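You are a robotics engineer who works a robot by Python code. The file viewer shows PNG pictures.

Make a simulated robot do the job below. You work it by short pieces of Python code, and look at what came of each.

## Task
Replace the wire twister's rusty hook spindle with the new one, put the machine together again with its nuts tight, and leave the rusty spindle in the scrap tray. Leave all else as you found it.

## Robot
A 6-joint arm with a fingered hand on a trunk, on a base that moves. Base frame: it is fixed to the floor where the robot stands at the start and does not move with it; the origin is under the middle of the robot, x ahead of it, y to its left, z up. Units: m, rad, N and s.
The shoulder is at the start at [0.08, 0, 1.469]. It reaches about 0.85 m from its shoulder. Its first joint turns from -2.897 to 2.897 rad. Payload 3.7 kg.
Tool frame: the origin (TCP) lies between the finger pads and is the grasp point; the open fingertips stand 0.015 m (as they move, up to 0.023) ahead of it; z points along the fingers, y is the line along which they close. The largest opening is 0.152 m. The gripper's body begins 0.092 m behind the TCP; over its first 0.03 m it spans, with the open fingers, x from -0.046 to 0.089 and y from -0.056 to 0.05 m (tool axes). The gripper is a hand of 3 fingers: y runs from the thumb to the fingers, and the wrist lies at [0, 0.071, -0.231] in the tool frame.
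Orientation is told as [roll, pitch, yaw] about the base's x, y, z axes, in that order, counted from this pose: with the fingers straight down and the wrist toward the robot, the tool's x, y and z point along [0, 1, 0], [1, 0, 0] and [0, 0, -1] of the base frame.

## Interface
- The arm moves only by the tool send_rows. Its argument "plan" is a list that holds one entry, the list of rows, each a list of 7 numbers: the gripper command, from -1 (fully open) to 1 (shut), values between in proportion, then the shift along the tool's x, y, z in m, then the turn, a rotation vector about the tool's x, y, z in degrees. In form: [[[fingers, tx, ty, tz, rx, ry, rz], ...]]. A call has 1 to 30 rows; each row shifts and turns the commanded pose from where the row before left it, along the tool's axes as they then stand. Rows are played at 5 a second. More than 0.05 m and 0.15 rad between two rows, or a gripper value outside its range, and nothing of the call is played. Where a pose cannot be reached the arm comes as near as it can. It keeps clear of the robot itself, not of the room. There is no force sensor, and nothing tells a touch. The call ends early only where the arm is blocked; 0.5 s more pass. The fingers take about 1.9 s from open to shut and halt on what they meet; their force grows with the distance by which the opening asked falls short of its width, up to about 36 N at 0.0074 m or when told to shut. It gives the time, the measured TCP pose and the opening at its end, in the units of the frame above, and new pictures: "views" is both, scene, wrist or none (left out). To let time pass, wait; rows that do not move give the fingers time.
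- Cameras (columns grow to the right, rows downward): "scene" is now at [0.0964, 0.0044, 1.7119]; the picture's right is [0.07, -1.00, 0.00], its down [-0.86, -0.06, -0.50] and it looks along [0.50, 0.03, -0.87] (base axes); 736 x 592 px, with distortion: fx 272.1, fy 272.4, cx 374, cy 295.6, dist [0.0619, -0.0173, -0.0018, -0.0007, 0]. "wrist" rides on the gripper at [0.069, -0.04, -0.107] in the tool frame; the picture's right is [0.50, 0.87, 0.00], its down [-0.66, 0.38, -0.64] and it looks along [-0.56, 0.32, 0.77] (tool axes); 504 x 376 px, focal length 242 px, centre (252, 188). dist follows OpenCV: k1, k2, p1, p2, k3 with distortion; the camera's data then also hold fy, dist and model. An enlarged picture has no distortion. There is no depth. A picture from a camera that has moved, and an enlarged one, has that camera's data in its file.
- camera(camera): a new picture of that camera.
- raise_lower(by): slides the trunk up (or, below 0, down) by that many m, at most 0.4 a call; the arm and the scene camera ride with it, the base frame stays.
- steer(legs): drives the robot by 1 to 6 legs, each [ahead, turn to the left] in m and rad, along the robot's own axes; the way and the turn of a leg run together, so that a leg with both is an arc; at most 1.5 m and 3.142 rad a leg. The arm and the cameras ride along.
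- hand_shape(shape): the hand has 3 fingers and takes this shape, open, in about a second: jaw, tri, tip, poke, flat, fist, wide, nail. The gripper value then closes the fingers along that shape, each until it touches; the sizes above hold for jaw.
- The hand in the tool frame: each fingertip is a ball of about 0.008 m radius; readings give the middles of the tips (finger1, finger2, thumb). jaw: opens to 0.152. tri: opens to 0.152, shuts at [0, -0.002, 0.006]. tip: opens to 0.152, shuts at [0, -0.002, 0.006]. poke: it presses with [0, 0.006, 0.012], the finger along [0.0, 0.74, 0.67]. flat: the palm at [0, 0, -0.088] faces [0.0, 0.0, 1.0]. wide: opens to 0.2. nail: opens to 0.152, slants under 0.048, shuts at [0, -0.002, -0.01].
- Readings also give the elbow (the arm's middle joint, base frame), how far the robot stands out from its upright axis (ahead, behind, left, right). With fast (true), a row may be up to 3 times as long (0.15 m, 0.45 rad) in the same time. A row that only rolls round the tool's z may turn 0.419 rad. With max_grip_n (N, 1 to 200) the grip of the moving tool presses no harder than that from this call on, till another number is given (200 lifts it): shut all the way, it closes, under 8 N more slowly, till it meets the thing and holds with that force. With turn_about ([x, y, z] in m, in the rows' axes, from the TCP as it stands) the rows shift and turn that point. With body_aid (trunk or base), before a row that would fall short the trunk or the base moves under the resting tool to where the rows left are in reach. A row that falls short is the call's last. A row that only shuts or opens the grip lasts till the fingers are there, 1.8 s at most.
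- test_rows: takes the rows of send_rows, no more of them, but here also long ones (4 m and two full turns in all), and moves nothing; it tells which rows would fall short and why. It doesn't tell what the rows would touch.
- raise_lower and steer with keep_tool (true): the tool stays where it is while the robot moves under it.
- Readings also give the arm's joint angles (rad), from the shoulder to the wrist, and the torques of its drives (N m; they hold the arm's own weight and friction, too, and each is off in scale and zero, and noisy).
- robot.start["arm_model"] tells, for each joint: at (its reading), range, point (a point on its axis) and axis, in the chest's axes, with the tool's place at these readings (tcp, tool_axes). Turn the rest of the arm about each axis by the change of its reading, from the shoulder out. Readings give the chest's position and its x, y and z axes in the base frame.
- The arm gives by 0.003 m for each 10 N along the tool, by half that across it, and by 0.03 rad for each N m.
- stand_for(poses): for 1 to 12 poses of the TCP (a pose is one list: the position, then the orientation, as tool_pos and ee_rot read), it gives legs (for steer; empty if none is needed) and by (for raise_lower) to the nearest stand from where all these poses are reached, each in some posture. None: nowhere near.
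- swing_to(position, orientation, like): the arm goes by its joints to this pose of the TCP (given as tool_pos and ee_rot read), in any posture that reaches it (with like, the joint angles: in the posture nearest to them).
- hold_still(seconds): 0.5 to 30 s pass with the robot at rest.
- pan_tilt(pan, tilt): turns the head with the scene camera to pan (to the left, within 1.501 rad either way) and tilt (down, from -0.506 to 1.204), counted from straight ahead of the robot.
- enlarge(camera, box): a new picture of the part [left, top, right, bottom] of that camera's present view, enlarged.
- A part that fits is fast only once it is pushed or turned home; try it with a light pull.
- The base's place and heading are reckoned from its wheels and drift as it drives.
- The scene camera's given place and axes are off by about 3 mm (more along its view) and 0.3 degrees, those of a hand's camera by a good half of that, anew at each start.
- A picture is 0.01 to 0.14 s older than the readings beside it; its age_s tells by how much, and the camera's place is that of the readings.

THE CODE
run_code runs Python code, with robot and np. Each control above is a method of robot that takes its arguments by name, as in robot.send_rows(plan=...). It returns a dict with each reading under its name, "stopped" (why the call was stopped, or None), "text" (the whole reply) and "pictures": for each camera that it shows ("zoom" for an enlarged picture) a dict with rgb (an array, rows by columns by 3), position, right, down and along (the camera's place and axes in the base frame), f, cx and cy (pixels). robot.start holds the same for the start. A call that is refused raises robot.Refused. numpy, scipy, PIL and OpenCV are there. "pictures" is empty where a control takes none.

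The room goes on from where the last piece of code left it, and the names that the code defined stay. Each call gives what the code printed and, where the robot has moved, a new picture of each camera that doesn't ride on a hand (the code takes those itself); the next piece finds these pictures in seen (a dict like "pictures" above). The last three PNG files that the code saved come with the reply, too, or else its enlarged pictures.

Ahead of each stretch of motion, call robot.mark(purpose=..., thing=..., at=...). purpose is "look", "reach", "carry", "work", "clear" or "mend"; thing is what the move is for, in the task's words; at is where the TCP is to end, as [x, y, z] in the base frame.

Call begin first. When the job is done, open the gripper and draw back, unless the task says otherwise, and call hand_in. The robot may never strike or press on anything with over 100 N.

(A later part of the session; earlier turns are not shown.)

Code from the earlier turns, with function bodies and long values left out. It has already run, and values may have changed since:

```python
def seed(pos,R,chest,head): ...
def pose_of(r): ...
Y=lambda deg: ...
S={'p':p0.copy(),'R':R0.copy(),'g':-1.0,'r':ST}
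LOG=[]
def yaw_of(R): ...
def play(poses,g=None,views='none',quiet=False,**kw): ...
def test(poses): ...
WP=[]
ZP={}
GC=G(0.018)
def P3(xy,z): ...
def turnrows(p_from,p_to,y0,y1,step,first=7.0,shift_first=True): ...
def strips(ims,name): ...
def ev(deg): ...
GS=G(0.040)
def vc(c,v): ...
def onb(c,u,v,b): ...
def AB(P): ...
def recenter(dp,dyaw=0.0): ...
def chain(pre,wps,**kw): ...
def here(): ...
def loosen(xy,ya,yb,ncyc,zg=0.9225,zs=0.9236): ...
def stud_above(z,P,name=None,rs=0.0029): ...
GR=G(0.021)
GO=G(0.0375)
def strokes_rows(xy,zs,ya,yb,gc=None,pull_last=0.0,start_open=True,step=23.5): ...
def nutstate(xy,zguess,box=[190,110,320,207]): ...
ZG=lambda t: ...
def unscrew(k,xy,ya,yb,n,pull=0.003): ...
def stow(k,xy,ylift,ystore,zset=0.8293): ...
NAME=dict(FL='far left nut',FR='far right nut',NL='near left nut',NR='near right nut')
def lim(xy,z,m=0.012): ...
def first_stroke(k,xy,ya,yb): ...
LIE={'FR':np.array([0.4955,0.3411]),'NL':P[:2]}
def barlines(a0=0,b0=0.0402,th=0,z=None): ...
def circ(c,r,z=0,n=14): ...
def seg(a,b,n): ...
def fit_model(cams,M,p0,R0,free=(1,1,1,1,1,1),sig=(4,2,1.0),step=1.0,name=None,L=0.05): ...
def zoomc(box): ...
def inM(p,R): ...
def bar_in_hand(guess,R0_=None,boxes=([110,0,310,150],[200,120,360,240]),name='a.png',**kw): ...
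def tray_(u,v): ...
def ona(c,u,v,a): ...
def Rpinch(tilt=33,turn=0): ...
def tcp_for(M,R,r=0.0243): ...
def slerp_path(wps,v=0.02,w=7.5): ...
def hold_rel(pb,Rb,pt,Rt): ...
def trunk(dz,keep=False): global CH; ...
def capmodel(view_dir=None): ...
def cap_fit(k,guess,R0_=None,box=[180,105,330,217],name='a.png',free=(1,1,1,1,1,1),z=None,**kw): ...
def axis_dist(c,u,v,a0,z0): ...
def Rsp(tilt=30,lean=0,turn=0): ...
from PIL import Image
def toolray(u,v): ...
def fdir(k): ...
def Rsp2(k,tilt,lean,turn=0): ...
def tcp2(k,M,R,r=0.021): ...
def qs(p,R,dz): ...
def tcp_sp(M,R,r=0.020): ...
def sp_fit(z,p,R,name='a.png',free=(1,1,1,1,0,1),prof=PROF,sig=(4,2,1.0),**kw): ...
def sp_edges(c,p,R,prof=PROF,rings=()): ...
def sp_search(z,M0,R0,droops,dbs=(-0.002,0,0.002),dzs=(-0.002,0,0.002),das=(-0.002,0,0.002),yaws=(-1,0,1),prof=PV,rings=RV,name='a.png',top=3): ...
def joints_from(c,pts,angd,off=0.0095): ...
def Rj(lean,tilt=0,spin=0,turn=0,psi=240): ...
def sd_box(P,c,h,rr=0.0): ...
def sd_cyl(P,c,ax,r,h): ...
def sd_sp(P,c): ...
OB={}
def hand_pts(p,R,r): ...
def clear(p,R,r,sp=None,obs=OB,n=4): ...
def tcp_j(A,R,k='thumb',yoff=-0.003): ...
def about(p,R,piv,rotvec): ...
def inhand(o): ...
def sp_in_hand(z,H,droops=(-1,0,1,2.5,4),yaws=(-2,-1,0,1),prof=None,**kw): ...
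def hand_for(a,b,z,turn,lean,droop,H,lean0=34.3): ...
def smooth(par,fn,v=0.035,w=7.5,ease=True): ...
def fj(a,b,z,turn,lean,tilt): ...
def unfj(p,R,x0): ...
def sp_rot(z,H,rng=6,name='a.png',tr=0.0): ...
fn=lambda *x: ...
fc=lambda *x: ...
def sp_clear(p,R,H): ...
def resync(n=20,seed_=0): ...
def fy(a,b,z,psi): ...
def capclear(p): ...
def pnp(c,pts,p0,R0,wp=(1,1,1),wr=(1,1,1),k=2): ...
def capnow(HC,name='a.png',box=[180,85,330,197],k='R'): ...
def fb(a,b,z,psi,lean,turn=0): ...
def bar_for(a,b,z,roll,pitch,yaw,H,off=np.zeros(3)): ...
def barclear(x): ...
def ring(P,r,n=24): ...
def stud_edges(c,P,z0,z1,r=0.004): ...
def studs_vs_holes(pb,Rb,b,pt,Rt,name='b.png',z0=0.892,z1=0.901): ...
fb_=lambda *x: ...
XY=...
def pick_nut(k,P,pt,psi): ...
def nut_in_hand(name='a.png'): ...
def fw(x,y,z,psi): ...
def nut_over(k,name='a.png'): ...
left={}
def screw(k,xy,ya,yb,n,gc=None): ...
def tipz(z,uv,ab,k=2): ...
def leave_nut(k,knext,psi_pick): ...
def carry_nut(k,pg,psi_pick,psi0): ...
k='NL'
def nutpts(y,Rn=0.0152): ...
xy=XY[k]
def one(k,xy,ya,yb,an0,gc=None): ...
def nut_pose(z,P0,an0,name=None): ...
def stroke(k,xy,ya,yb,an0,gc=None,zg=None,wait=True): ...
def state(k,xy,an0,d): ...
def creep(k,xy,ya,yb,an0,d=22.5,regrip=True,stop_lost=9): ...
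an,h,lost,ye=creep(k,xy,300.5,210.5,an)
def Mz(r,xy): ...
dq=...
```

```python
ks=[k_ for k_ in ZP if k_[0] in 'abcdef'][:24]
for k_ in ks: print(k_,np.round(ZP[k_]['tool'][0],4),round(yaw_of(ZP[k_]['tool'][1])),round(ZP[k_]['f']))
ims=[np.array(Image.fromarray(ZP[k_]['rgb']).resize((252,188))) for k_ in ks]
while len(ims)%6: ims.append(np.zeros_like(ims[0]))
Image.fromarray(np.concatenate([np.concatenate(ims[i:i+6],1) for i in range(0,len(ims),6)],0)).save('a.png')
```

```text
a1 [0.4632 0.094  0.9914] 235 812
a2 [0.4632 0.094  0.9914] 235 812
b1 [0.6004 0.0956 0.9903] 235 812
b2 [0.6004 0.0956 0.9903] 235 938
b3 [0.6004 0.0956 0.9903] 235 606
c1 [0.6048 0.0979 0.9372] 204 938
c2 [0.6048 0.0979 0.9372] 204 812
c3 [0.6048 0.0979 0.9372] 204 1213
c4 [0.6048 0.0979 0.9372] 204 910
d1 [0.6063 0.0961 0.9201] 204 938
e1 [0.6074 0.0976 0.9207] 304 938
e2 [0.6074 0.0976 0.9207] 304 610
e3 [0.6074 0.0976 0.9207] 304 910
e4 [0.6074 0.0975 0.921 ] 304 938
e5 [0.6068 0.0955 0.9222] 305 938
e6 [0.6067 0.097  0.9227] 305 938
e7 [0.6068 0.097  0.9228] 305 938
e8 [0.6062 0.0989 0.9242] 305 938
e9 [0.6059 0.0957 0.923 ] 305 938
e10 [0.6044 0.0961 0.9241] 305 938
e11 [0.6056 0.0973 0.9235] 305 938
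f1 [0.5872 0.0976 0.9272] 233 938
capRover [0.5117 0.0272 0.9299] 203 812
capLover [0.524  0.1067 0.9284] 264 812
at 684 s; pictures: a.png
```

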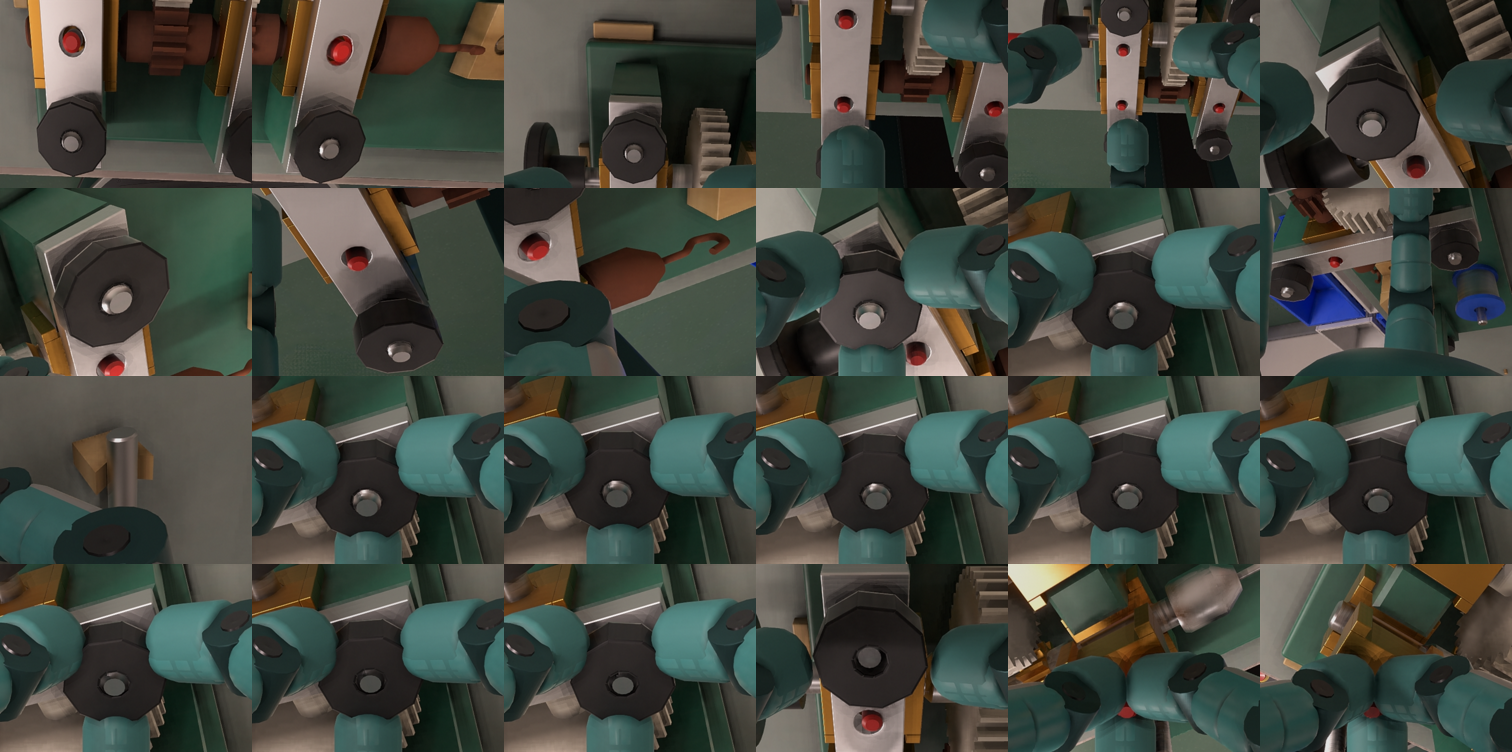

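```python
import inspect, dis
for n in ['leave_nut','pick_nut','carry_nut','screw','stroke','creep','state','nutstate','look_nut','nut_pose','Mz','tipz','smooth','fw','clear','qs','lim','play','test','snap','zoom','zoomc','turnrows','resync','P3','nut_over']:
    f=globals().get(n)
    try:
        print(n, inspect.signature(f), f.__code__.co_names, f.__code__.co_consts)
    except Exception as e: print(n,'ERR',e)
print(GS,GO,GR,GC,ZG,NAME,left,XY,LIE)
print(S)
print(OB.keys() if isinstance(OB,dict) else OB)
```

```text
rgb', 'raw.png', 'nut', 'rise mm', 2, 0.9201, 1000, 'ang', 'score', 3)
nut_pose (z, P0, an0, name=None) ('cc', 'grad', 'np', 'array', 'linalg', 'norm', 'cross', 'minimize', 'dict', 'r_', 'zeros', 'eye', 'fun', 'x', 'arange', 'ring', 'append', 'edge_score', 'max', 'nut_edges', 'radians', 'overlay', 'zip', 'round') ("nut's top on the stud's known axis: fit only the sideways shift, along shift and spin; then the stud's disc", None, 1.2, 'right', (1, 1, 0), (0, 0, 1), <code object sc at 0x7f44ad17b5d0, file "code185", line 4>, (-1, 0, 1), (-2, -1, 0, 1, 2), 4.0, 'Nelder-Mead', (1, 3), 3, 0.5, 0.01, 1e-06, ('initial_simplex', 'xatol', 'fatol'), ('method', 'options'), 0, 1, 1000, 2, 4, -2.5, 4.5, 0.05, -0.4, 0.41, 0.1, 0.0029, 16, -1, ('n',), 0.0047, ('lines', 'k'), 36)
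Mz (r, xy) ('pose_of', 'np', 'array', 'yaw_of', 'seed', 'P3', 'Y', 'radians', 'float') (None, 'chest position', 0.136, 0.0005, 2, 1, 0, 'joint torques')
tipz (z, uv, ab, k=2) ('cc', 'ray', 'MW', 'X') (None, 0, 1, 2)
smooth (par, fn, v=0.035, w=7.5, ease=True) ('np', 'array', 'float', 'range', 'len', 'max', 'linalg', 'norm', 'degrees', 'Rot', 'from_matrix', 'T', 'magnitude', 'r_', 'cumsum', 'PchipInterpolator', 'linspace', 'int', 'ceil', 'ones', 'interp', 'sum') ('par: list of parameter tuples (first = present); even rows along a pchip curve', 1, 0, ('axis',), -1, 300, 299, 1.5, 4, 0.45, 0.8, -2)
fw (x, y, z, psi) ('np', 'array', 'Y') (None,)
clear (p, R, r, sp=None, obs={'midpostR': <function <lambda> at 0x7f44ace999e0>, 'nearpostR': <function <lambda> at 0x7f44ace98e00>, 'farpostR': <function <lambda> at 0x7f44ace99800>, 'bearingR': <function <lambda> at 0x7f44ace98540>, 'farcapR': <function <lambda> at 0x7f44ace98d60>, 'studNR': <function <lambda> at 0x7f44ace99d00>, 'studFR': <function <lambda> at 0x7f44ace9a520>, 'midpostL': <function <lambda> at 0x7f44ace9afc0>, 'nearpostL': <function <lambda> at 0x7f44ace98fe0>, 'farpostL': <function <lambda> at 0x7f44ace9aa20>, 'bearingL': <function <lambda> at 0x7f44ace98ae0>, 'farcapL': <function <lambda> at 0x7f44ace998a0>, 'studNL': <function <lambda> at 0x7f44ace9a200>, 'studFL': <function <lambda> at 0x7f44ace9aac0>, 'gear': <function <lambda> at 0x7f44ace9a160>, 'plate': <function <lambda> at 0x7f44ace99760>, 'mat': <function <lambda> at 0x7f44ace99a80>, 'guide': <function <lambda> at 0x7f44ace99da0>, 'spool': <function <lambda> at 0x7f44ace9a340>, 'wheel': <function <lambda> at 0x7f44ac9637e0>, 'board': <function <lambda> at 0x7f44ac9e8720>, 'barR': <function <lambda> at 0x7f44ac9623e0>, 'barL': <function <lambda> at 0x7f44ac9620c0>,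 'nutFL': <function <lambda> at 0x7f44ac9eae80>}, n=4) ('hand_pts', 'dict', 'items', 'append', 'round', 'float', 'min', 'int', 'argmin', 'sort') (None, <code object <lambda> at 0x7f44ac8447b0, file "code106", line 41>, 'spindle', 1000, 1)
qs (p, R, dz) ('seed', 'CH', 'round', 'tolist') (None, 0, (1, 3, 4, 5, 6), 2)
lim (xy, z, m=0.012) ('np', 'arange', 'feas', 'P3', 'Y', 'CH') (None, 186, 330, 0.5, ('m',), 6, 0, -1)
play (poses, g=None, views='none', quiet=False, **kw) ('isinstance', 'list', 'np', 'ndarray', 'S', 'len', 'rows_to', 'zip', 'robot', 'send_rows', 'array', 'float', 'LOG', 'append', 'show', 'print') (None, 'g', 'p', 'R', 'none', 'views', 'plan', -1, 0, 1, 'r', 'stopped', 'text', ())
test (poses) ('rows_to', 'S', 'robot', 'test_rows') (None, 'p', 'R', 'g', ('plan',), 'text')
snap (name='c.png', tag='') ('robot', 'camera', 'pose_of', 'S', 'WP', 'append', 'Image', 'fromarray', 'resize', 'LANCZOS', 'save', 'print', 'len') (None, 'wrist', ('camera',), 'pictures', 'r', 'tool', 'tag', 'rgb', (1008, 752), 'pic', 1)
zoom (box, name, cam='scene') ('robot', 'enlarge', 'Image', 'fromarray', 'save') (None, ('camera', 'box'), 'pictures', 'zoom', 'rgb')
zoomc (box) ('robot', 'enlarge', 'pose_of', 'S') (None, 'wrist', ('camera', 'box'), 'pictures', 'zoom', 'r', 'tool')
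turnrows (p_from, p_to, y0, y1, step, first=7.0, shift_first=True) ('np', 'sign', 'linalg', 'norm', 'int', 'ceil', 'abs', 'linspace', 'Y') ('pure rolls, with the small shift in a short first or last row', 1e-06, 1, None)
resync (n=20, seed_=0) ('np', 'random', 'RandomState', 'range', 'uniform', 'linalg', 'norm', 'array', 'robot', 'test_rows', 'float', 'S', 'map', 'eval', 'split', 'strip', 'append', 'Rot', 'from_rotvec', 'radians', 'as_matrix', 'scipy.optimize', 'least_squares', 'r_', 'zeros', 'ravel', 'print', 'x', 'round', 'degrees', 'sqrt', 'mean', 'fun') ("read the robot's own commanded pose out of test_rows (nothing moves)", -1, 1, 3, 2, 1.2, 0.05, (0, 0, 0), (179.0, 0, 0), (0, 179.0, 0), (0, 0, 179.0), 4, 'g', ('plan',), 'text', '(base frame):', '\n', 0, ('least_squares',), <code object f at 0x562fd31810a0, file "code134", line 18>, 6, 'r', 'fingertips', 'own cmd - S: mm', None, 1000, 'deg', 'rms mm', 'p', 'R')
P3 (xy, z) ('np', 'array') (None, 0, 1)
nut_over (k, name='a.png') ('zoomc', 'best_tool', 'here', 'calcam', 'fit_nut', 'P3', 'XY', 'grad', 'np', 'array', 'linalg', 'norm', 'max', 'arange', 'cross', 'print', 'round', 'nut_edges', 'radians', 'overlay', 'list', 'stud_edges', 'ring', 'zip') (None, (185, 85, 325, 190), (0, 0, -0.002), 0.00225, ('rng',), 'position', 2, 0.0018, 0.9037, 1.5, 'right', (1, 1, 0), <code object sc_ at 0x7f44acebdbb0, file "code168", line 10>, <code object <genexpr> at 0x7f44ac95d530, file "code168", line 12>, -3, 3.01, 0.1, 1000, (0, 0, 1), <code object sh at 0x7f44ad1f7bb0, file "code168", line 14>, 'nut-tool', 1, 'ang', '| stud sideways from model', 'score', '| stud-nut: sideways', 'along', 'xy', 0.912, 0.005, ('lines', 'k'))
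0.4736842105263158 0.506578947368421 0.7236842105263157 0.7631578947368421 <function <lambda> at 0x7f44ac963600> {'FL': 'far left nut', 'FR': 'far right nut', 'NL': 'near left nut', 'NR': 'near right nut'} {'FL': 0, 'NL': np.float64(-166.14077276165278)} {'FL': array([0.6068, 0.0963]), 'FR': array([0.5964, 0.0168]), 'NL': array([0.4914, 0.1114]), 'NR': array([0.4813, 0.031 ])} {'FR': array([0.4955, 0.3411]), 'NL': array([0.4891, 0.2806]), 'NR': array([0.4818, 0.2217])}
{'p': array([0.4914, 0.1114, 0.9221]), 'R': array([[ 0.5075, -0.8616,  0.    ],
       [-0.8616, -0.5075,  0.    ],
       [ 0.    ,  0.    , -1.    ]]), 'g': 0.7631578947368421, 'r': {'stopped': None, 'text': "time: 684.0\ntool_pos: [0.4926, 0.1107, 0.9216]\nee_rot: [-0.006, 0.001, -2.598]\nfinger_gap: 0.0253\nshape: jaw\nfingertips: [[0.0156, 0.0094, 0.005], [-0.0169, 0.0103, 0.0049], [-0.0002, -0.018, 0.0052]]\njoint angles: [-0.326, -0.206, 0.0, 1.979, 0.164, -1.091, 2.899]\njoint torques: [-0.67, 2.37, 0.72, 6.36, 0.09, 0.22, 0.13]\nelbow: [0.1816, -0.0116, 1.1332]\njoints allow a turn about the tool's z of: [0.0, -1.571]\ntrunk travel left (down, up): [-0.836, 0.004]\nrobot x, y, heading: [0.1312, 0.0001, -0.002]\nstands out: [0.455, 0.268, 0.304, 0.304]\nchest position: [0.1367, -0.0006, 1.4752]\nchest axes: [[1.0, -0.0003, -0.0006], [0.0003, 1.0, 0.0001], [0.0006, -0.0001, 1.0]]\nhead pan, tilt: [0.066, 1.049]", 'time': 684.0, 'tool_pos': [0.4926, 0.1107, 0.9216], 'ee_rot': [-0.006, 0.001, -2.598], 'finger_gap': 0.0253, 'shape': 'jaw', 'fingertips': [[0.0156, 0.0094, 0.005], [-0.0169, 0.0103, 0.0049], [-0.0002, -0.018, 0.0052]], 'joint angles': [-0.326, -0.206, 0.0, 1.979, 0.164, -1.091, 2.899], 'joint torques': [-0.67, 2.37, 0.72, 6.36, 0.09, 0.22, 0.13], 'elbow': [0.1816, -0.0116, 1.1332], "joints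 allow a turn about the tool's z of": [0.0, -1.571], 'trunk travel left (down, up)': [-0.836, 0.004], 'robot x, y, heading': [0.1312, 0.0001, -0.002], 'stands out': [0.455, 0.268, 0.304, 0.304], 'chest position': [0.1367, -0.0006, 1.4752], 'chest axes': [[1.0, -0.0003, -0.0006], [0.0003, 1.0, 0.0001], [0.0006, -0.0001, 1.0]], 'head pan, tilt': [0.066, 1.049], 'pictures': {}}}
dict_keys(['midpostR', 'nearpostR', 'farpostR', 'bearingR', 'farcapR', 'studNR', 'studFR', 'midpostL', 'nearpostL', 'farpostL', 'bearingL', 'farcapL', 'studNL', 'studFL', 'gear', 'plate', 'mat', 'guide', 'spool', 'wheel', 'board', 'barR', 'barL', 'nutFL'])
at 684 s; pictures: none, as the robot has not moved
```

```python
a=XY['NL']; b=XY['FL']
OB['nutNL']=lambda P,c=XY['NL']: np.maximum(np.hypot(P[...,0]-c[0],P[...,1]-c[1])-0.015, P[...,2]-0.9235)
print(OB['nutFL'](np.array([[0.6068,0.0963,0.94],[0.64,0.0963,0.91]])), OB['nutNL'](np.array([[0.4914,0.1114,0.94],[0.53,0.1114,0.91]])))
par=[(a[0],a[1],0.9221,210.5),(a[0],a[1],0.930,210.5),(a[0],a[1],0.941,214),(a[0]+0.02*1,a[1]-0.0026,0.950,232),(0.55,0.1037,0.952,258),(b[0]-0.02,b[1]+0.0026,0.950,286),(b[0],b[1],0.941,302),(b[0],b[1],0.930,305),(b[0],b[1],0.9221,306)]
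Pp=smooth(par,fw,v=0.03,w=8.2)
for p,R in Pp: print(p.round(4), round(yaw_of(R),1), clear(p,R,0.040)[:3])
print(test(Pp))
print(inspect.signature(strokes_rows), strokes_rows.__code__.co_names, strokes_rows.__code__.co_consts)
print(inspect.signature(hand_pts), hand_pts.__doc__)
```

```text
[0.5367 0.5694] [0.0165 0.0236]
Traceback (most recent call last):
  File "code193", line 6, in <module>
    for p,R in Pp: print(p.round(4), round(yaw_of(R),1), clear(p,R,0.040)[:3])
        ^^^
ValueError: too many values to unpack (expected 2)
at 684 s; pictures: none, as the robot has not moved
```

```python
dis.dis(OB['nutFL']); dis.dis(clear)
print(type(Pp), len(Pp), [type(x) for x in Pp])
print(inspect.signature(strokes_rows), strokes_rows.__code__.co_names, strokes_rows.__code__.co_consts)
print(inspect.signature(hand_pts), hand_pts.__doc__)
```

```text
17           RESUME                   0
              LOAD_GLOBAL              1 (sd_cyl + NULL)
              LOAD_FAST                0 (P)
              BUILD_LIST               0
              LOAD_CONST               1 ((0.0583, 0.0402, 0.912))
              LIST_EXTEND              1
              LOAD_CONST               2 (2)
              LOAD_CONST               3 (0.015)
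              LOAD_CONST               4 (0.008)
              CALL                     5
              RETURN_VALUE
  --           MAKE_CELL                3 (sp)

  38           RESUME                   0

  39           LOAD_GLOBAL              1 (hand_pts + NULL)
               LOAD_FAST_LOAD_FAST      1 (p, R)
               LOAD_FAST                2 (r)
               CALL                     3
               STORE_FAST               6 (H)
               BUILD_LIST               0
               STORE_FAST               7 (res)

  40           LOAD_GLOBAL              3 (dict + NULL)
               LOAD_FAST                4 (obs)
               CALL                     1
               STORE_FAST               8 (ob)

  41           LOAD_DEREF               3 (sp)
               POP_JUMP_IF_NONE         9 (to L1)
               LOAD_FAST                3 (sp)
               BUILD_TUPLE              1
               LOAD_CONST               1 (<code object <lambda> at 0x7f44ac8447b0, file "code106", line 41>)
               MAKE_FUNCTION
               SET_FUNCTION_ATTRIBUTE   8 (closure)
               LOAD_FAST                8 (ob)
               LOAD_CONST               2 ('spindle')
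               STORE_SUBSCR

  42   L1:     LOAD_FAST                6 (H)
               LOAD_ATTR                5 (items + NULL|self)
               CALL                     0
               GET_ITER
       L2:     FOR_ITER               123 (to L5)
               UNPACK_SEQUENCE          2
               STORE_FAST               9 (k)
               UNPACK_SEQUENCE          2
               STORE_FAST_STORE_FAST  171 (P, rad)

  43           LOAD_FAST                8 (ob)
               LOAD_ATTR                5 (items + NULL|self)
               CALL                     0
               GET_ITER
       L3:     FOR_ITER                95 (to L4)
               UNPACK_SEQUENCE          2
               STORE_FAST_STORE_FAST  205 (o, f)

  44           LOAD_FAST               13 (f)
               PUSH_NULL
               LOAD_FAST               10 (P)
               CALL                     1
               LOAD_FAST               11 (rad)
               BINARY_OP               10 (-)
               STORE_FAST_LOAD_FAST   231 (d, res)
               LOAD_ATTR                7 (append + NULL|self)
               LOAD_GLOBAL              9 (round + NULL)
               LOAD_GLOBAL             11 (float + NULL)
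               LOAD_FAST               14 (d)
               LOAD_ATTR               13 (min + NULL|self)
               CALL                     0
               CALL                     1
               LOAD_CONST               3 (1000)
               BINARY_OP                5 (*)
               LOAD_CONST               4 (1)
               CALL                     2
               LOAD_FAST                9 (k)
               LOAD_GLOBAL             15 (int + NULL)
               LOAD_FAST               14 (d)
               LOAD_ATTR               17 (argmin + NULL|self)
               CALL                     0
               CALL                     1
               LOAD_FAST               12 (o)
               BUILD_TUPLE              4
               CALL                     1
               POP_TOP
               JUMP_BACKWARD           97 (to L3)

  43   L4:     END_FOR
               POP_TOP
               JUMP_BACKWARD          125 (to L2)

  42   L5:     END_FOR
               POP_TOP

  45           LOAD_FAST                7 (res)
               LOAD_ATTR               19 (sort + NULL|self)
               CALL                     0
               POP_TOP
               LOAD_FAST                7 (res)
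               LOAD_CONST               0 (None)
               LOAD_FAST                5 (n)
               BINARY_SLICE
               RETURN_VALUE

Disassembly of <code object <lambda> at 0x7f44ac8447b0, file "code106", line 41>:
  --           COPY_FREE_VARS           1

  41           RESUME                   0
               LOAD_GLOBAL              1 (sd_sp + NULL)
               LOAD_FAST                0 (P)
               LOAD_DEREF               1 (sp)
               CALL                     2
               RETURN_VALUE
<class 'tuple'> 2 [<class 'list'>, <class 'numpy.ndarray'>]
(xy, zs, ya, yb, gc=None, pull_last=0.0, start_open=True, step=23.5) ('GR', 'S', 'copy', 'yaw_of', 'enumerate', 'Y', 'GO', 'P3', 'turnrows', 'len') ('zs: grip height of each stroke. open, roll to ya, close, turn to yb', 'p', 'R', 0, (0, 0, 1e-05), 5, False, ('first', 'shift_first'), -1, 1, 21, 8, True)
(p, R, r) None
at 684 s; pictures: none, as the robot has not moved
```

```python
for k_,c in (('NL',(-0.0583,0.0402)),):
    OB['nut'+k_]=lambda P,c=c: sd_cyl(P,[c[0],c[1],0.912],2,0.015,0.008)
print(type(LOG[-1]), LOG[-1].keys() if isinstance(LOG[-1],dict) else len(LOG[-1]))
def rd(e):
    if isinstance(e,dict): return e if 'finger_gap' in e else e.get('r')
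    for x in e:
        if isinstance(x,dict) and 'finger_gap' in x: return x
RO=[rd(e) for e in LOG if rd(e) and rd(e)['shape']=='jaw' and 0.037<rd(e)['finger_gap']<0.043][-1]
print(RO['time'],RO['finger_gap'],RO['fingertips'])
Pp,pt=smooth(par,fw,v=0.03,w=8.2)
for p,R in Pp: print(p.round(4), round(yaw_of(R),1), clear(p,R,RO)[:3])
print(test(Pp))
```

```text
<class 'dict'> dict_keys(['stopped', 'text', 'time', 'tool_pos', 'ee_rot', 'finger_gap', 'shape', 'fingertips', 'joint angles', 'joint torques', 'elbow', "joints allow a turn about the tool's z of", 'trunk travel left (down, up)', 'robot x, y, heading', 'stands out', 'chest position', 'chest axes', 'head pan, tilt', 'pictures'])
599.4 0.0404 [[0.0239, 0.0138, 0.0064], [-0.025, 0.0141, 0.0055], [0.0004, -0.028, 0.0062]]
Traceback (most recent call last):
  File "code195", line 11, in <module>
    for p,R in Pp: print(p.round(4), round(yaw_of(R),1), clear(p,R,RO)[:3])
                                                         ~~~~~^^^^^^^^
  File "code106", line 39, in clear
    H=hand_pts(p,R,r); res=[]
  File "code106", line 31, in hand_pts
    J=[(r_,0.006,0.008),(r_+0.013,-0.0125,0.0092),(0.0495+0.55*(r_-0.016),-0.042,0.011),(0.042,-0.089,0.012)]
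                         ~~^~~~~~
TypeError: can only concatenate str (not "float") to str
at 684 s; pictures: none, as the robot has not moved
```

```python
for p,R in Pp: print(p.round(4), round(yaw_of(R),1), clear(p,R,0.028)[:3])
print(test(Pp))
dis.dis(strokes_rows)
```

```text
, 'nutNL')]
[0.4929 0.1112 0.9444] 217.8 [(13.6, 'f2', 0, 'nutNL'), (14.7, 'f1', 0, 'nutNL'), (15.3, 'thumb', 0, 'nutNL')]
[0.5025 0.11   0.9486] 225.8 [(14.7, 'f2', 0, 'nutNL'), (15.5, 'f2', 0, 'studNL'), (21.5, 'f1', 0, 'nutNL')]
[0.5137 0.1085 0.9502] 233.7 [(13.4, 'f2', 0, 'studNL'), (16.2, 'f2', 0, 'nutNL'), (29.7, 'thumb', 0, 'nutNL')]
[0.5252 0.107  0.9512] 241.7 [(14.6, 'f2', 0, 'studNL'), (17.2, 'f2', 0, 'nutNL'), (30.9, 'f1', 0, 'gear')]
[0.5376 0.1053 0.9518] 249.7 [(18.6, 'f2', 0, 'nutNL'), (20.9, 'f2', 0, 'studNL'), (27.6, 'f1', 0, 'gear')]
[0.5496 0.1038 0.952 ] 257.7 [(25.1, 'f2', 0, 'nutNL'), (26.9, 'f1', 0, 'nutFL'), (27.5, 'f1', 0, 'gear')]
[0.5605 0.1023 0.9518] 265.7 [(19.8, 'f1', 0, 'nutFL'), (23.2, 'f1', 0, 'studFL'), (29.9, 'f1', 0, 'gear')]
[0.5709 0.101  0.9514] 273.6 [(16.3, 'f1', 0, 'studFL'), (17.4, 'f1', 0, 'nutFL'), (29.6, 'f2', 0, 'gear')]
[0.5812 0.0996 0.9506] 281.6 [(13.7, 'f1', 0, 'studFL'), (16.6, 'f1', 0, 'nutFL'), (24.8, 'f2', 0, 'gear')]
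[0.5922 0.0982 0.9493] 289.6 [(14.4, 'f1', 0, 'studFL'), (15.3, 'f1', 0, 'nutFL'), (22.0, 'f2', 0, 'gear')]
[0.6042 0.0966 0.9453] 297.6 [(13.9, 'f1', 0, 'nutFL'), (15.9, 'f2', 0, 'nutFL'), (16.2, 'thumb', 0, 'nutFL')]
[0.6068 0.0963 0.9352] 303.9 [(7.9, 'thumb', 0, 'nutFL'), (8.0, 'f1', 0, 'nutFL'), (8.0, 'f2', 0, 'nutFL')]
[0.6068 0.0963 0.9221] 306.0 [(2.8, 'f2', 0, 'gear'), (5.0, 'f1', 0, 'nutFL'), (5.0, 'f2', 0, 'nutFL')]
every row is in reach
fingertips at the last pose, as now bent (base frame): [[0.625, 0.098, 0.916], [0.599, 0.078, 0.916], [0.596, 0.111, 0.916]]
  2           RESUME                   0

  4           LOAD_FAST                4 (gc)
              POP_JUMP_IF_NOT_NONE     6 (to L1)
              LOAD_GLOBAL              0 (GR)
              JUMP_FORWARD             1 (to L2)
      L1:     LOAD_FAST                4 (gc)
      L2:     STORE_FAST               4 (gc)

  5           LOAD_GLOBAL              2 (S)
              LOAD_CONST               1 ('p')
              BINARY_SUBSCR
              LOAD_ATTR                5 (copy + NULL|self)
              CALL                     0
              STORE_FAST               8 (p)
              LOAD_GLOBAL              7 (yaw_of + NULL)
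              LOAD_GLOBAL              2 (S)
              LOAD_CONST               2 ('R')
              BINARY_SUBSCR
              CALL                     1
              STORE_FAST               9 (y)
              BUILD_LIST               0
              STORE_FAST              10 (ps)
              BUILD_LIST               0
              STORE_FAST              11 (gs)

  6           LOAD_GLOBAL              9 (enumerate + NULL)
              LOAD_FAST                1 (zs)
              CALL                     1
              GET_ITER
      L3:     FOR_ITER               198 (to L8)
              UNPACK_SEQUENCE          2
              STORE_FAST_STORE_FAST  205 (i, zg)

  7           LOAD_FAST                6 (start_open)
              TO_BOOL
              POP_JUMP_IF_TRUE         6 (to L4)
              LOAD_FAST               12 (i)
              LOAD_CONST               3 (0)
              COMPARE_OP             148 (bool(>))
              POP_JUMP_IF_FALSE       25 (to L5)
      L4:     LOAD_FAST_LOAD_FAST    168 (ps, p)
              LOAD_GLOBAL             11 (Y + NULL)
              LOAD_FAST                9 (y)
              CALL                     1
              BUILD_TUPLE              2
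              BUILD_LIST               1
              BINARY_OP               13 (+=)
              STORE_FAST_LOAD_FAST   171 (ps, gs)
              LOAD_GLOBAL             12 (GO)
              BUILD_LIST               1
              BINARY_OP               13 (+=)
              STORE_FAST              11 (gs)

  8   L5:     LOAD_GLOBAL             15 (P3 + NULL)
              LOAD_FAST_LOAD_FAST     13 (xy, zg)
              CALL                     2
              STORE_FAST              14 (c)

  9           LOAD_GLOBAL             17 (turnrows + NULL)
              LOAD_FAST_LOAD_FAST    142 (p, c)
              BUILD_LIST               0
              LOAD_CONST               4 ((0, 0, 1e-05))
              LIST_EXTEND              1
              BINARY_OP                0 (+)
              LOAD_FAST_LOAD_FAST    146 (y, ya)
              LOAD_FAST                7 (step)
              LOAD_CONST               5 (5)
              LOAD_CONST               6 (False)
              LOAD_CONST               7 (('first', 'shift_first'))
              CALL_KW                  7
              STORE_FAST_LOAD_FAST   254 (b, c)
              LOAD_GLOBAL             11 (Y + NULL)
              LOAD_FAST                2 (ya)
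              CALL                     1
              BUILD_TUPLE              2
              LOAD_FAST               15 (b)
              LOAD_CONST               8 (-1)
              STORE_SUBSCR
              LOAD_FAST_LOAD_FAST    175 (ps, b)
              BINARY_OP               13 (+=)
              STORE_FAST_LOAD_FAST   171 (ps, gs)
              LOAD_GLOBAL             12 (GO)
              BUILD_LIST               1
              LOAD_GLOBAL             19 (len + NULL)
              LOAD_FAST               15 (b)
              CALL                     1
              BINARY_OP                5 (*)
              BINARY_OP               13 (+=)
              STORE_FAST              11 (gs)

 10           LOAD_FAST_LOAD_FAST    175 (ps, b)
              LOAD_CONST               8 (-1)
              BINARY_SUBSCR
              BUILD_LIST               1
              BINARY_OP               13 (+=)
              STORE_FAST_LOAD_FAST   171 (ps, gs)
              LOAD_FAST                4 (gc)
              BUILD_LIST               1
              BINARY_OP               13 (+=)
              STORE_FAST              11 (gs)

 11           LOAD_GLOBAL             15 (P3 + NULL)
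              LOAD_FAST_LOAD_FAST     13 (xy, zg)
              LOAD_FAST               12 (i)
              LOAD_GLOBAL             19 (len + NULL)
              LOAD_FAST                1 (zs)
              CALL                     1
              LOAD_CONST               9 (1)
              BINARY_OP               10 (-)
              COMPARE_OP              88 (bool(==))
              POP_JUMP_IF_FALSE        2 (to L6)
              LOAD_FAST                5 (pull_last)
              JUMP_FORWARD             1 (to L7)
      L6:     LOAD_CONST               3 (0)
      L7:     BINARY_OP                0 (+)
              CALL                     2
              STORE_FAST              16 (e)

 12           LOAD_GLOBAL             17 (turnrows + NULL)
              LOAD_FAST               14 (c)
              LOAD_FAST               16 (e)
              LOAD_FAST_LOAD_FAST     35 (ya, yb)
              LOAD_CONST              10 (21)
              LOAD_CONST              11 (8)
              LOAD_CONST              12 (True)
              LOAD_CONST               7 (('first', 'shift_first'))
              CALL_KW                  7
              STORE_FAST              17 (f)
              LOAD_FAST               10 (ps)
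              LOAD_FAST               17 (f)
              BINARY_OP               13 (+=)
              STORE_FAST_LOAD_FAST   171 (ps, gs)
              LOAD_FAST                4 (gc)
              BUILD_LIST               1
              LOAD_GLOBAL             19 (len + NULL)
              LOAD_FAST               17 (f)
              CALL                     1
              BINARY_OP                5 (*)
              BINARY_OP               13 (+=)
              STORE_FAST              11 (gs)

 13           LOAD_FAST               16 (e)
              LOAD_FAST                3 (yb)
              STORE_FAST_STORE_FAST  152 (y, p)
              JUMP_BACKWARD          200 (to L3)

  6   L8:     END_FOR
              POP_TOP

 14           LOAD_FAST_LOAD_FAST    171 (ps, gs)
              BUILD_TUPLE              2
              RETURN_VALUE
at 684 s; pictures: scene
```

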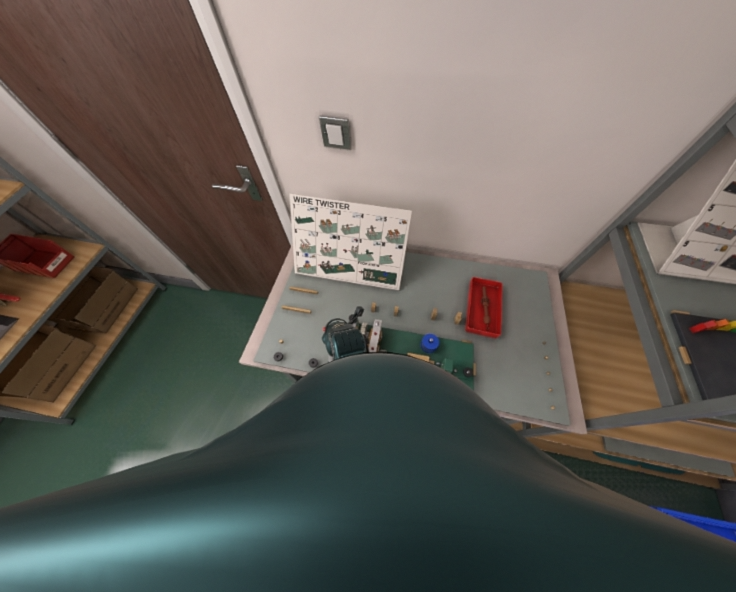

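```python
robot.mark(purpose='clear',thing='near left nut',at=[float(a[0]),float(a[1]),0.941])
p0=(S['p'].copy(),S['R'].copy())
r=play([p0]+Pp[:3],g=GO,quiet=True)
print(r['stopped'],r['finger_gap'],r['tool_pos'])
robot.mark(purpose='reach',thing='far left nut',at=[float(b[0]),float(b[1]),0.9221])
r=play(Pp[3:],g=GO,quiet=True)
print(r['stopped'],r['finger_gap'],r['tool_pos'],S['p'],yaw_of(S['R']))
k='FL'; xy=XY[k]; left['FL']=-23
an=state(k,xy,27.7,0)
print(an)
```

```text
None 0.0371 [0.5024, 0.1097, 0.9468]
None 0.0371 [0.6067, 0.0948, 0.9208] [0.6068 0.0963 0.9221] 306.0
t 689.4 nut [0.6074 0.0963 0.9218] ang 26.9 stud above 3.6 0 | cmd-meas [0.1 1.5 1.3] gap 0.0371 tq [-0.34, 10.42, 0.76, 4.99, 0.62, -0.41, -0.03]
    left -24  lost mod 36: -0.8  yaw lag 0.49  tq7 -0.03  stop None
(np.float64(26.876561974251196), np.float64(3.6), np.float64(-0.8234380257488034), np.float64(0.4857419347811174))
at 689 s; pictures: scene, a.png
```

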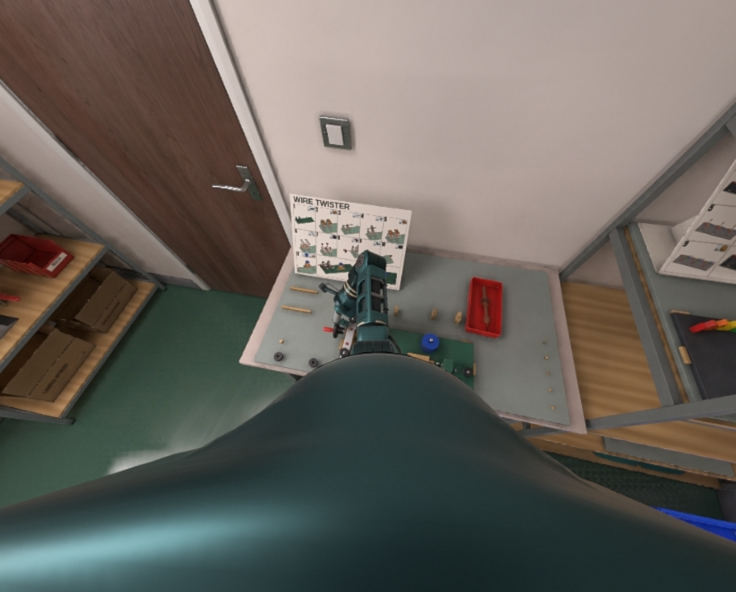

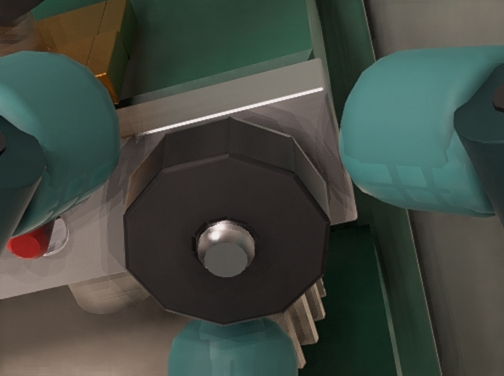

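```python
robot.mark(purpose='work',thing='far left nut',at=[float(xy[0]),float(xy[1]),0.9221])
p0=(S['p'].copy(),S['R'].copy())
rows=turnrows(S['p'],P3(xy,0.9220),306,204,18,first=8)
print(test(rows)[:80])
r=play([p0]+rows,g=GC,quiet=True)
an=state(k,xy,26.9,102)
print(an, 'Mz',Mz(S['r'],xy))
```

```text
every row is in reach
fingertips at the last pose, as now bent (base frame): [[0
t 692.3 nut [0.6069 0.0947 0.9199] ang 7.6 stud above 3.2 0 | cmd-meas [-0.8  2.5  3.4] gap 0.0269 tq [-1.41, 10.4, 0.83, 7.34, 0.78, 0.99, 0.51]
    left -115  lost mod 36: 10.7  yaw lag 0.84  tq7 0.51  stop None
(np.float64(7.613251005664106), np.float64(3.2), np.float64(10.713251005664105), np.float64(0.8430290785730676)) Mz (0.440693266398257, np.float64(204.84302907857307), array([-0.2066, -0.0483,  0.    ,  0.061 , -0.8579,  0.1902,  1.3432]))
at 692 s; pictures: scene, a.png
```

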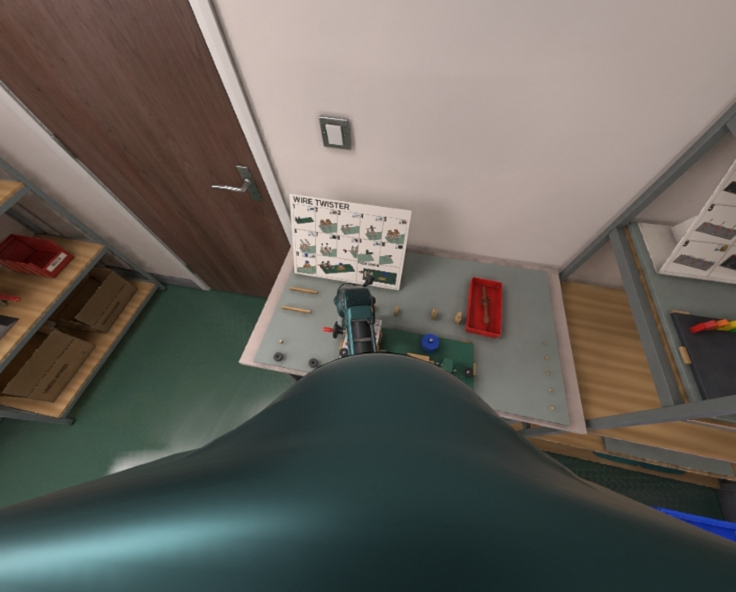

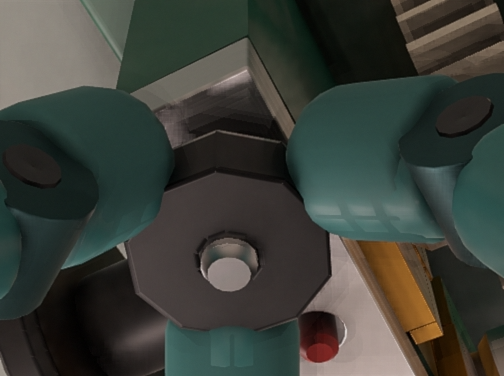

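```python
for e in LOG:
    if 'tool_pos' not in e: continue
    for kk in XY:
        if np.linalg.norm(np.array(e['tool_pos'][:2])-XY[kk])<0.006 and e['tool_pos'][2]<0.93 and e['finger_gap']<0.032:
            m=Mz(e,XY[kk])
            print(kk,e['time'],'psi %.1f'%m[1],'Mz %.2f'%m[0],'gap',e['finger_gap'],'z',e['tool_pos'][2],e['joint torques'])
```

```text
FL 10.0 psi 203.8 Mz -0.21 gap 0.0274 z 0.9201 [-0.74, 9.02, 0.82, 6.48, 0.64, 0.48, 0.1]
FL 12.0 psi 303.7 Mz -0.94 gap 0.0274 z 0.9207 [-0.33, 10.31, 0.89, 4.5, 0.43, -1.28, 0.21]
FL 12.3 psi 303.7 Mz -0.58 gap 0.0273 z 0.921 [0.08, 11.7, 0.81, 6.15, 0.7, -1.46, 0.27]
FL 17.6 psi 304.9 Mz -1.01 gap 0.027 z 0.9222 [-2.09, 10.87, 0.84, 4.48, 1.34, -0.97, -0.02]
FL 22.7 psi 305.0 Mz -0.90 gap 0.0239 z 0.9227 [0.22, 13.9, 0.76, 6.4, 0.32, -0.62, -0.01]
FL 27.9 psi 304.8 Mz -0.63 gap 0.0247 z 0.9228 [-0.24, 14.01, 0.83, 6.84, 0.97, -0.07, -0.28]
FL 34.5 psi 304.8 Mz -0.94 gap 0.026 z 0.9242 [0.97, 13.04, 0.85, 5.73, 0.05, -0.87, 0.14]
FL 39.8 psi 304.8 Mz -0.95 gap 0.0246 z 0.923 [-2.11, 13.02, 0.86, 5.82, 1.86, -1.08, -0.06]
FL 45.1 psi 304.8 Mz -0.86 gap 0.0274 z 0.9241 [-0.62, 15.02, 0.79, 6.63, 1.02, -0.09, -0.18]
FL 50.4 psi 304.7 Mz -0.89 gap 0.0251 z 0.9235 [-0.3, 13.62, 0.77, 6.0, 0.66, -0.71, 0.09]
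FL 55.7 psi 305.2 Mz -0.61 gap 0.0244 z 0.9235 [0.23, 11.85, 0.83, 5.9, 0.51, -1.32, 0.31]
FL 61.0 psi 304.8 Mz -0.97 gap 0.0268 z 0.9239 [-1.99, 12.69, 0.76, 5.74, 1.62, -1.02, -0.1]
FL 66.1 psi 304.6 Mz -0.93 gap 0.026 z 0.9252 [-0.6, 14.3, 0.74, 6.57, 0.95, -0.65, -0.1]
FL 71.2 psi 304.7 Mz -0.88 gap 0.027 z 0.9249 [-0.92, 14.85, 0.75, 6.56, 1.13, -0.35, -0.09]
FL 76.3 psi 305.1 Mz -0.97 gap 0.0262 z 0.9251 [-1.11, 11.82, 0.82, 5.37, 1.05, -1.49, 0.16]
FL 81.4 psi 304.8 Mz -0.91 gap 0.0253 z 0.9263 [-1.87, 13.6, 0.77, 6.18, 1.92, -0.96, -0.11]
FR 123.3 psi 290.0 Mz -0.59 gap 0.0284 z 0.9235 [-0.39, 12.42, 0.84, 6.03, 1.12, 0.39, -0.42]
FR 132.1 psi 290.2 Mz -0.49 gap 0.0284 z 0.9233 [-0.05, 12.61, 0.84, 6.49, 0.4, 0.75, -0.48]
FR 140.6 psi 290.1 Mz -0.75 gap 0.0272 z 0.9245 [0.23, 11.27, 0.84, 5.33, 0.15, -0.22, -0.09]
FR 149.1 psi 290.1 Mz -0.78 gap 0.0268 z 0.9263 [-1.32, 12.05, 0.85, 5.61, 1.5, 0.08, -0.41]
FR 157.9 psi 290.0 Mz -0.58 gap 0.027 z 0.9254 [-0.25, 12.99, 0.75, 6.87, 0.47, 0.05, -0.24]
FR 166.9 psi 290.2 Mz -0.76 gap 0.025 z 0.9282 [-0.13, 11.07, 0.78, 5.02, 0.04, 0.12, -0.17]
FR 172.4 psi 289.8 Mz -0.48 gap 0.0272 z 0.9284 [0.29, 9.89, 0.8, 5.04, 0.33, -0.06, -0.14]
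NL 183.7 psi 301.0 Mz -0.42 gap 0.0252 z 0.9221 [0.55, 5.46, 0.84, 4.33, -0.14, -1.01, 0.21]
NL 191.9 psi 299.2 Mz -0.38 gap 0.0263 z 0.9231 [-0.03, 7.01, 0.82, 5.24, 0.14, -0.4, -0.02]
NL 200.6 psi 299.3 Mz -0.34 gap 0.0277 z 0.9235 [0.51, 6.93, 0.83, 5.48, -0.14, -0.53, 0.0]
NL 209.1 psi 299.3 Mz -0.20 gap 0.0265 z 0.9253 [1.23, 6.45, 0.83, 5.56, -0.24, -0.6, 0.03]
NL 217.6 psi 299.2 Mz -0.43 gap 0.0265 z 0.9235 [-0.16, 6.77, 0.79, 5.57, 0.43, -0.92, 0.11]
NL 226.2 psi 298.9 Mz -0.27 gap 0.0288 z 0.9239 [0.09, 7.58, 0.8, 6.13, 0.28, -0.41, -0.02]
NL 234.6 psi 298.9 Mz -0.26 gap 0.0277 z 0.925 [0.68, 7.27, 0.72, 5.71, -0.24, -0.31, -0.04]
NL 243.2 psi 299.0 Mz -0.47 gap 0.0276 z 0.9266 [0.08, 7.33, 0.74, 5.28, 0.07, -0.44, -0.05]
NR 262.2 psi 283.0 Mz -0.04 gap 0.0285 z 0.9221 [0.66, 6.03, 0.79, 5.71, 0.39, -0.14, -0.11]
NR 270.6 psi 281.5 Mz -0.30 gap 0.0273 z 0.922 [0.75, 6.76, 0.85, 5.8, -0.12, -0.29, -0.11]
NR 279.1 psi 281.4 Mz -0.25 gap 0.0273 z 0.9238 [0.68, 5.6, 0.8, 5.21, -0.31, -0.46, -0.02]
NR 287.5 psi 281.7 Mz -0.10 gap 0.0266 z 0.9243 [0.61, 5.06, 0.82, 5.38, -0.33, -0.57, 0.08]
NR 296.0 psi 281.7 Mz 0.01 gap 0.0286 z 0.9242 [1.31, 6.01, 0.74, 5.99, -0.04, -0.17, -0.11]
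NR 304.2 psi 281.4 Mz -0.27 gap 0.0277 z 0.9244 [0.77, 6.14, 0.77, 5.66, -0.26, -0.62, 0.07]
NR 312.9 psi 281.2 Mz -0.29 gap 0.0277 z 0.9255 [0.99, 6.24, 0.77, 5.37, -0.35, -0.4, -0.04]
NR 321.7 psi 281.5 Mz -0.11 gap 0.0275 z 0.927 [0.55, 5.75, 0.76, 5.88, -0.42, -0.36, -0.04]
FL 525.1 psi 301.9 Mz -0.73 gap 0.027 z 0.9255 [-0.43, 11.96, 0.81, 5.34, 0.74, 0.31, -0.35]
FL 526.8 psi 202.7 Mz 0.17 gap 0.0268 z 0.9243 [0.82, 10.79, 0.78, 7.42, -0.84, 1.35, -0.4]
FL 536.1 psi 203.0 Mz 0.20 gap 0.0268 z 0.9251 [0.47, 9.06, 0.82, 7.15, -0.64, 0.77, -0.28]
FL 546.0 psi 203.2 Mz 0.11 gap 0.028 z 0.9251 [-1.07, 8.78, 0.81, 6.71, 0.3, 0.22, 0.09]
FL 555.7 psi 202.8 Mz 0.17 gap 0.0284 z 0.9226 [-0.63, 11.15, 0.83, 8.4, 0.06, 1.58, -0.1]
FL 564.8 psi 203.2 Mz 0.24 gap 0.0273 z 0.9231 [0.64, 10.0, 0.74, 8.22, -0.68, 1.25, -0.32]
FL 575.0 psi 203.5 Mz -0.09 gap 0.0262 z 0.9221 [-0.44, 8.51, 0.84, 6.85, 0.28, 0.48, -0.02]
FL 584.7 psi 203.4 Mz 0.11 gap 0.0253 z 0.922 [-0.34, 9.23, 0.81, 7.29, 0.01, 1.04, -0.09]
FL 589.7 psi 203.5 Mz 0.20 gap 0.0299 z 0.9213 [-1.0, 6.85, 0.82, 6.66, 0.2, -0.05, 0.08]
FL 592.8 psi 237.2 Mz 0.00 gap 0.0271 z 0.9212 [0.29, 9.02, 0.86, 6.19, -0.12, 0.57, -0.2]
FL 593.7 psi 217.3 Mz 0.21 gap 0.0271 z 0.921 [1.09, 7.8, 0.84, 6.99, -0.78, 0.14, -0.26]
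FL 594.8 psi 262.0 Mz -0.70 gap 0.0278 z 0.9204 [1.56, 11.05, 0.77, 5.89, -0.18, 0.31, -0.35]
NL 605.3 psi 294.3 Mz -0.31 gap 0.0283 z 0.9248 [-0.76, 6.99, 0.77, 5.31, 0.7, -0.09, -0.13]
NL 606.8 psi 210.9 Mz 0.39 gap 0.0283 z 0.9228 [-0.79, 2.18, 0.8, 5.73, 0.04, 0.26, 0.01]
NL 615.0 psi 210.9 Mz 0.33 gap 0.0283 z 0.9245 [-1.37, 3.38, 0.71, 7.23, 0.59, 0.48, 0.17]
NL 623.3 psi 210.6 Mz 0.32 gap 0.0259 z 0.9235 [-0.83, 2.6, 0.76, 6.4, 0.27, 0.26, 0.1]
NL 631.4 psi 210.5 Mz 0.36 gap 0.0267 z 0.9232 [-1.05, 2.62, 0.8, 6.64, 0.26, 0.28, 0.07]
NL 640.4 psi 210.8 Mz 0.39 gap 0.0283 z 0.9225 [-1.01, 4.46, 0.82, 8.3, 0.27, 0.76, 0.05]
NL 648.7 psi 210.8 Mz 0.30 gap 0.0254 z 0.9248 [-0.6, 2.85, 0.84, 6.66, 0.01, 0.34, -0.04]
NL 653.3 psi 210.7 Mz 0.33 gap 0.0296 z 0.9242 [-0.94, 2.8, 0.75, 6.47, 0.26, 0.28, 0.08]
NL 657.3 psi 210.9 Mz 0.27 gap 0.0304 z 0.9245 [0.13, 6.83, 0.78, 8.74, -0.38, 1.99, -0.32]
NL 661.4 psi 210.5 Mz 0.38 gap 0.0296 z 0.9227 [-0.36, 2.67, 0.82, 6.59, -0.24, 0.31, -0.09]
NL 665.9 psi 210.8 Mz 0.23 gap 0.0276 z 0.9214 [-0.74, 3.26, 0.71, 7.02, 0.23, 0.24, 0.04]
NL 670.6 psi 210.8 Mz 0.31 gap 0.0271 z 0.9209 [-0.82, 2.24, 0.86, 6.7, 0.23, 0.03, 0.08]
NL 674.6 psi 278.7 Mz 0.08 gap 0.0253 z 0.9225 [0.26, 4.45, 0.83, 5.69, 0.23, -0.72, 0.23]
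NL 675.3 psi 255.7 Mz 0.30 gap 0.0255 z 0.9219 [-0.34, 3.29, 0.78, 5.84, 0.23, -0.37, 0.11]
NL 676.1 psi 233.1 Mz 0.42 gap 0.0256 z 0.9216 [-0.28, 2.39, 0.9, 6.42, 0.08, -0.27, 0.08]
NL 677.0 psi 211.1 Mz 0.44 gap 0.0255 z 0.9212 [-0.88, 2.17, 0.87, 6.8, 0.16, 0.01, 0.11]
NL 681.4 psi 278.5 Mz 0.10 gap 0.0255 z 0.9227 [0.7, 4.57, 0.79, 5.66, 0.18, -0.66, 0.24]
NL 682.2 psi 256.1 Mz 0.37 gap 0.0254 z 0.9226 [-0.02, 3.46, 0.81, 5.81, 0.09, -0.2, 0.1]
NL 683.1 psi 233.5 Mz 0.51 gap 0.0254 z 0.9216 [-0.13, 2.73, 0.78, 6.24, -0.01, 0.07, 0.04]
NL 684.0 psi 211.1 Mz 0.49 gap 0.0253 z 0.9216 [-0.67, 2.37, 0.72, 6.36, 0.09, 0.22, 0.13]
FL 692.3 psi 204.8 Mz 0.44 gap 0.0269 z 0.9186 [-1.41, 10.4, 0.83, 7.34, 0.78, 0.99, 0.51]
at 692 s; pictures: none, as the robot has not moved
```

```python
robot.mark(purpose='work',thing='far left nut',at=[float(xy[0]),float(xy[1]),0.9221])
an=stroke(k,xy,306,204,7.6,gc=GC,zg=0.9224)
print(an,'Mz',Mz(S['r'],xy)[:2])
```

```text
t 697.5 nut [0.6061 0.0963 0.9197] ang 18.2 stud above 3.4 0 | cmd-meas [ 3.2 -1.5  2. ] gap 0.0274 tq [1.14, 9.59, 0.77, 6.97, -0.78, 0.95, -0.05]
    left -213  lost mod 36: 4.6  yaw lag 1.47  tq7 -0.05  stop None
(np.float64(18.153847643214657), np.float64(3.4), np.float64(4.553847643214681), np.float64(1.4732826532169838)) Mz (0.5139125459173539, np.float64(205.47328265321698))
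at 697 s; pictures: scene, a.png
```

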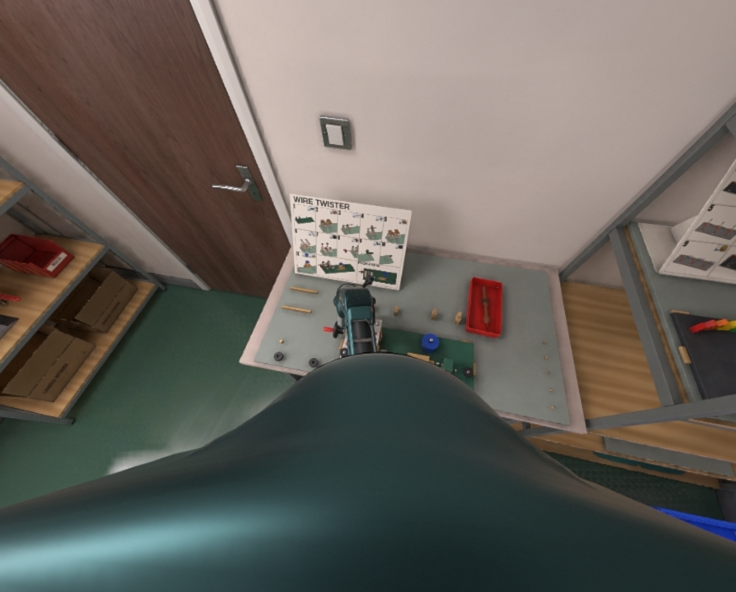

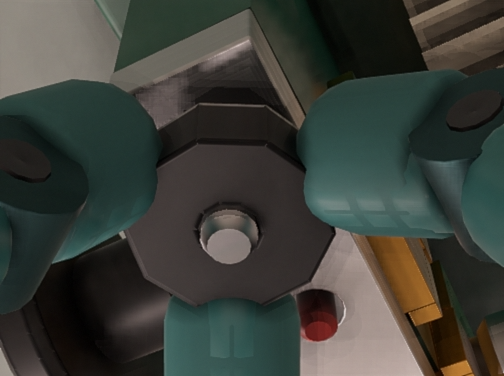

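```python
robot.mark(purpose='work',thing='far left nut',at=[float(xy[0]),float(xy[1]),0.9221])
ps,gs=strokes_rows(xy,[0.9224],306,204,gc=GC)
# insert the wait row after opening, stop after the grip and two turning rows
ps=[ps[0]]+ps; gs=[gs[0]]+gs
i0=[i for i,g in enumerate(gs) if g==GC][0]
print([(round(yaw_of(p[1]),1),round(g,2)) for p,g in zip(ps,gs)],i0)
r=play(ps[:i0+3],g=gs[:i0+3],quiet=True)
y1=yaw_of(S['R'])
an=state(k,xy,18.2,306-y1); print(y1,an,'Mz',Mz(S['r'],xy)[:2])
rest=ps[i0+3:]
```

```text
[(np.float64(204.0), 0.51), (np.float64(204.0), 0.51), (np.float64(223.4), 0.51), (np.float64(242.8), 0.51), (np.float64(262.2), 0.51), (np.float64(281.6), 0.51), (np.float64(301.0), 0.51), (np.float64(306.0), 0.51), (np.float64(306.0), 0.76), (np.float64(285.6), 0.76), (np.float64(265.2), 0.76), (np.float64(244.8), 0.76), (np.float64(224.4), 0.76), (np.float64(204.0), 0.76)] 8
t 702.2 nut [0.6066 0.095  0.9203] ang 18.0 stud above 3.4 0 | cmd-meas [-3.  -1.9  1.4] gap 0.026 tq [2.05, 7.73, 0.77, 5.09, -0.5, -0.29, 0.91]
    left -249  lost mod 36: 4.6  yaw lag 2.04  tq7 0.91  stop None
265.2 (np.float64(18.024867889195708), np.float64(3.4), np.float64(4.62486788919572), np.float64(2.0381329683197578)) Mz (0.5603370266544409, np.float64(267.23813296831975))
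at 702 s; pictures: scene, a.png
```

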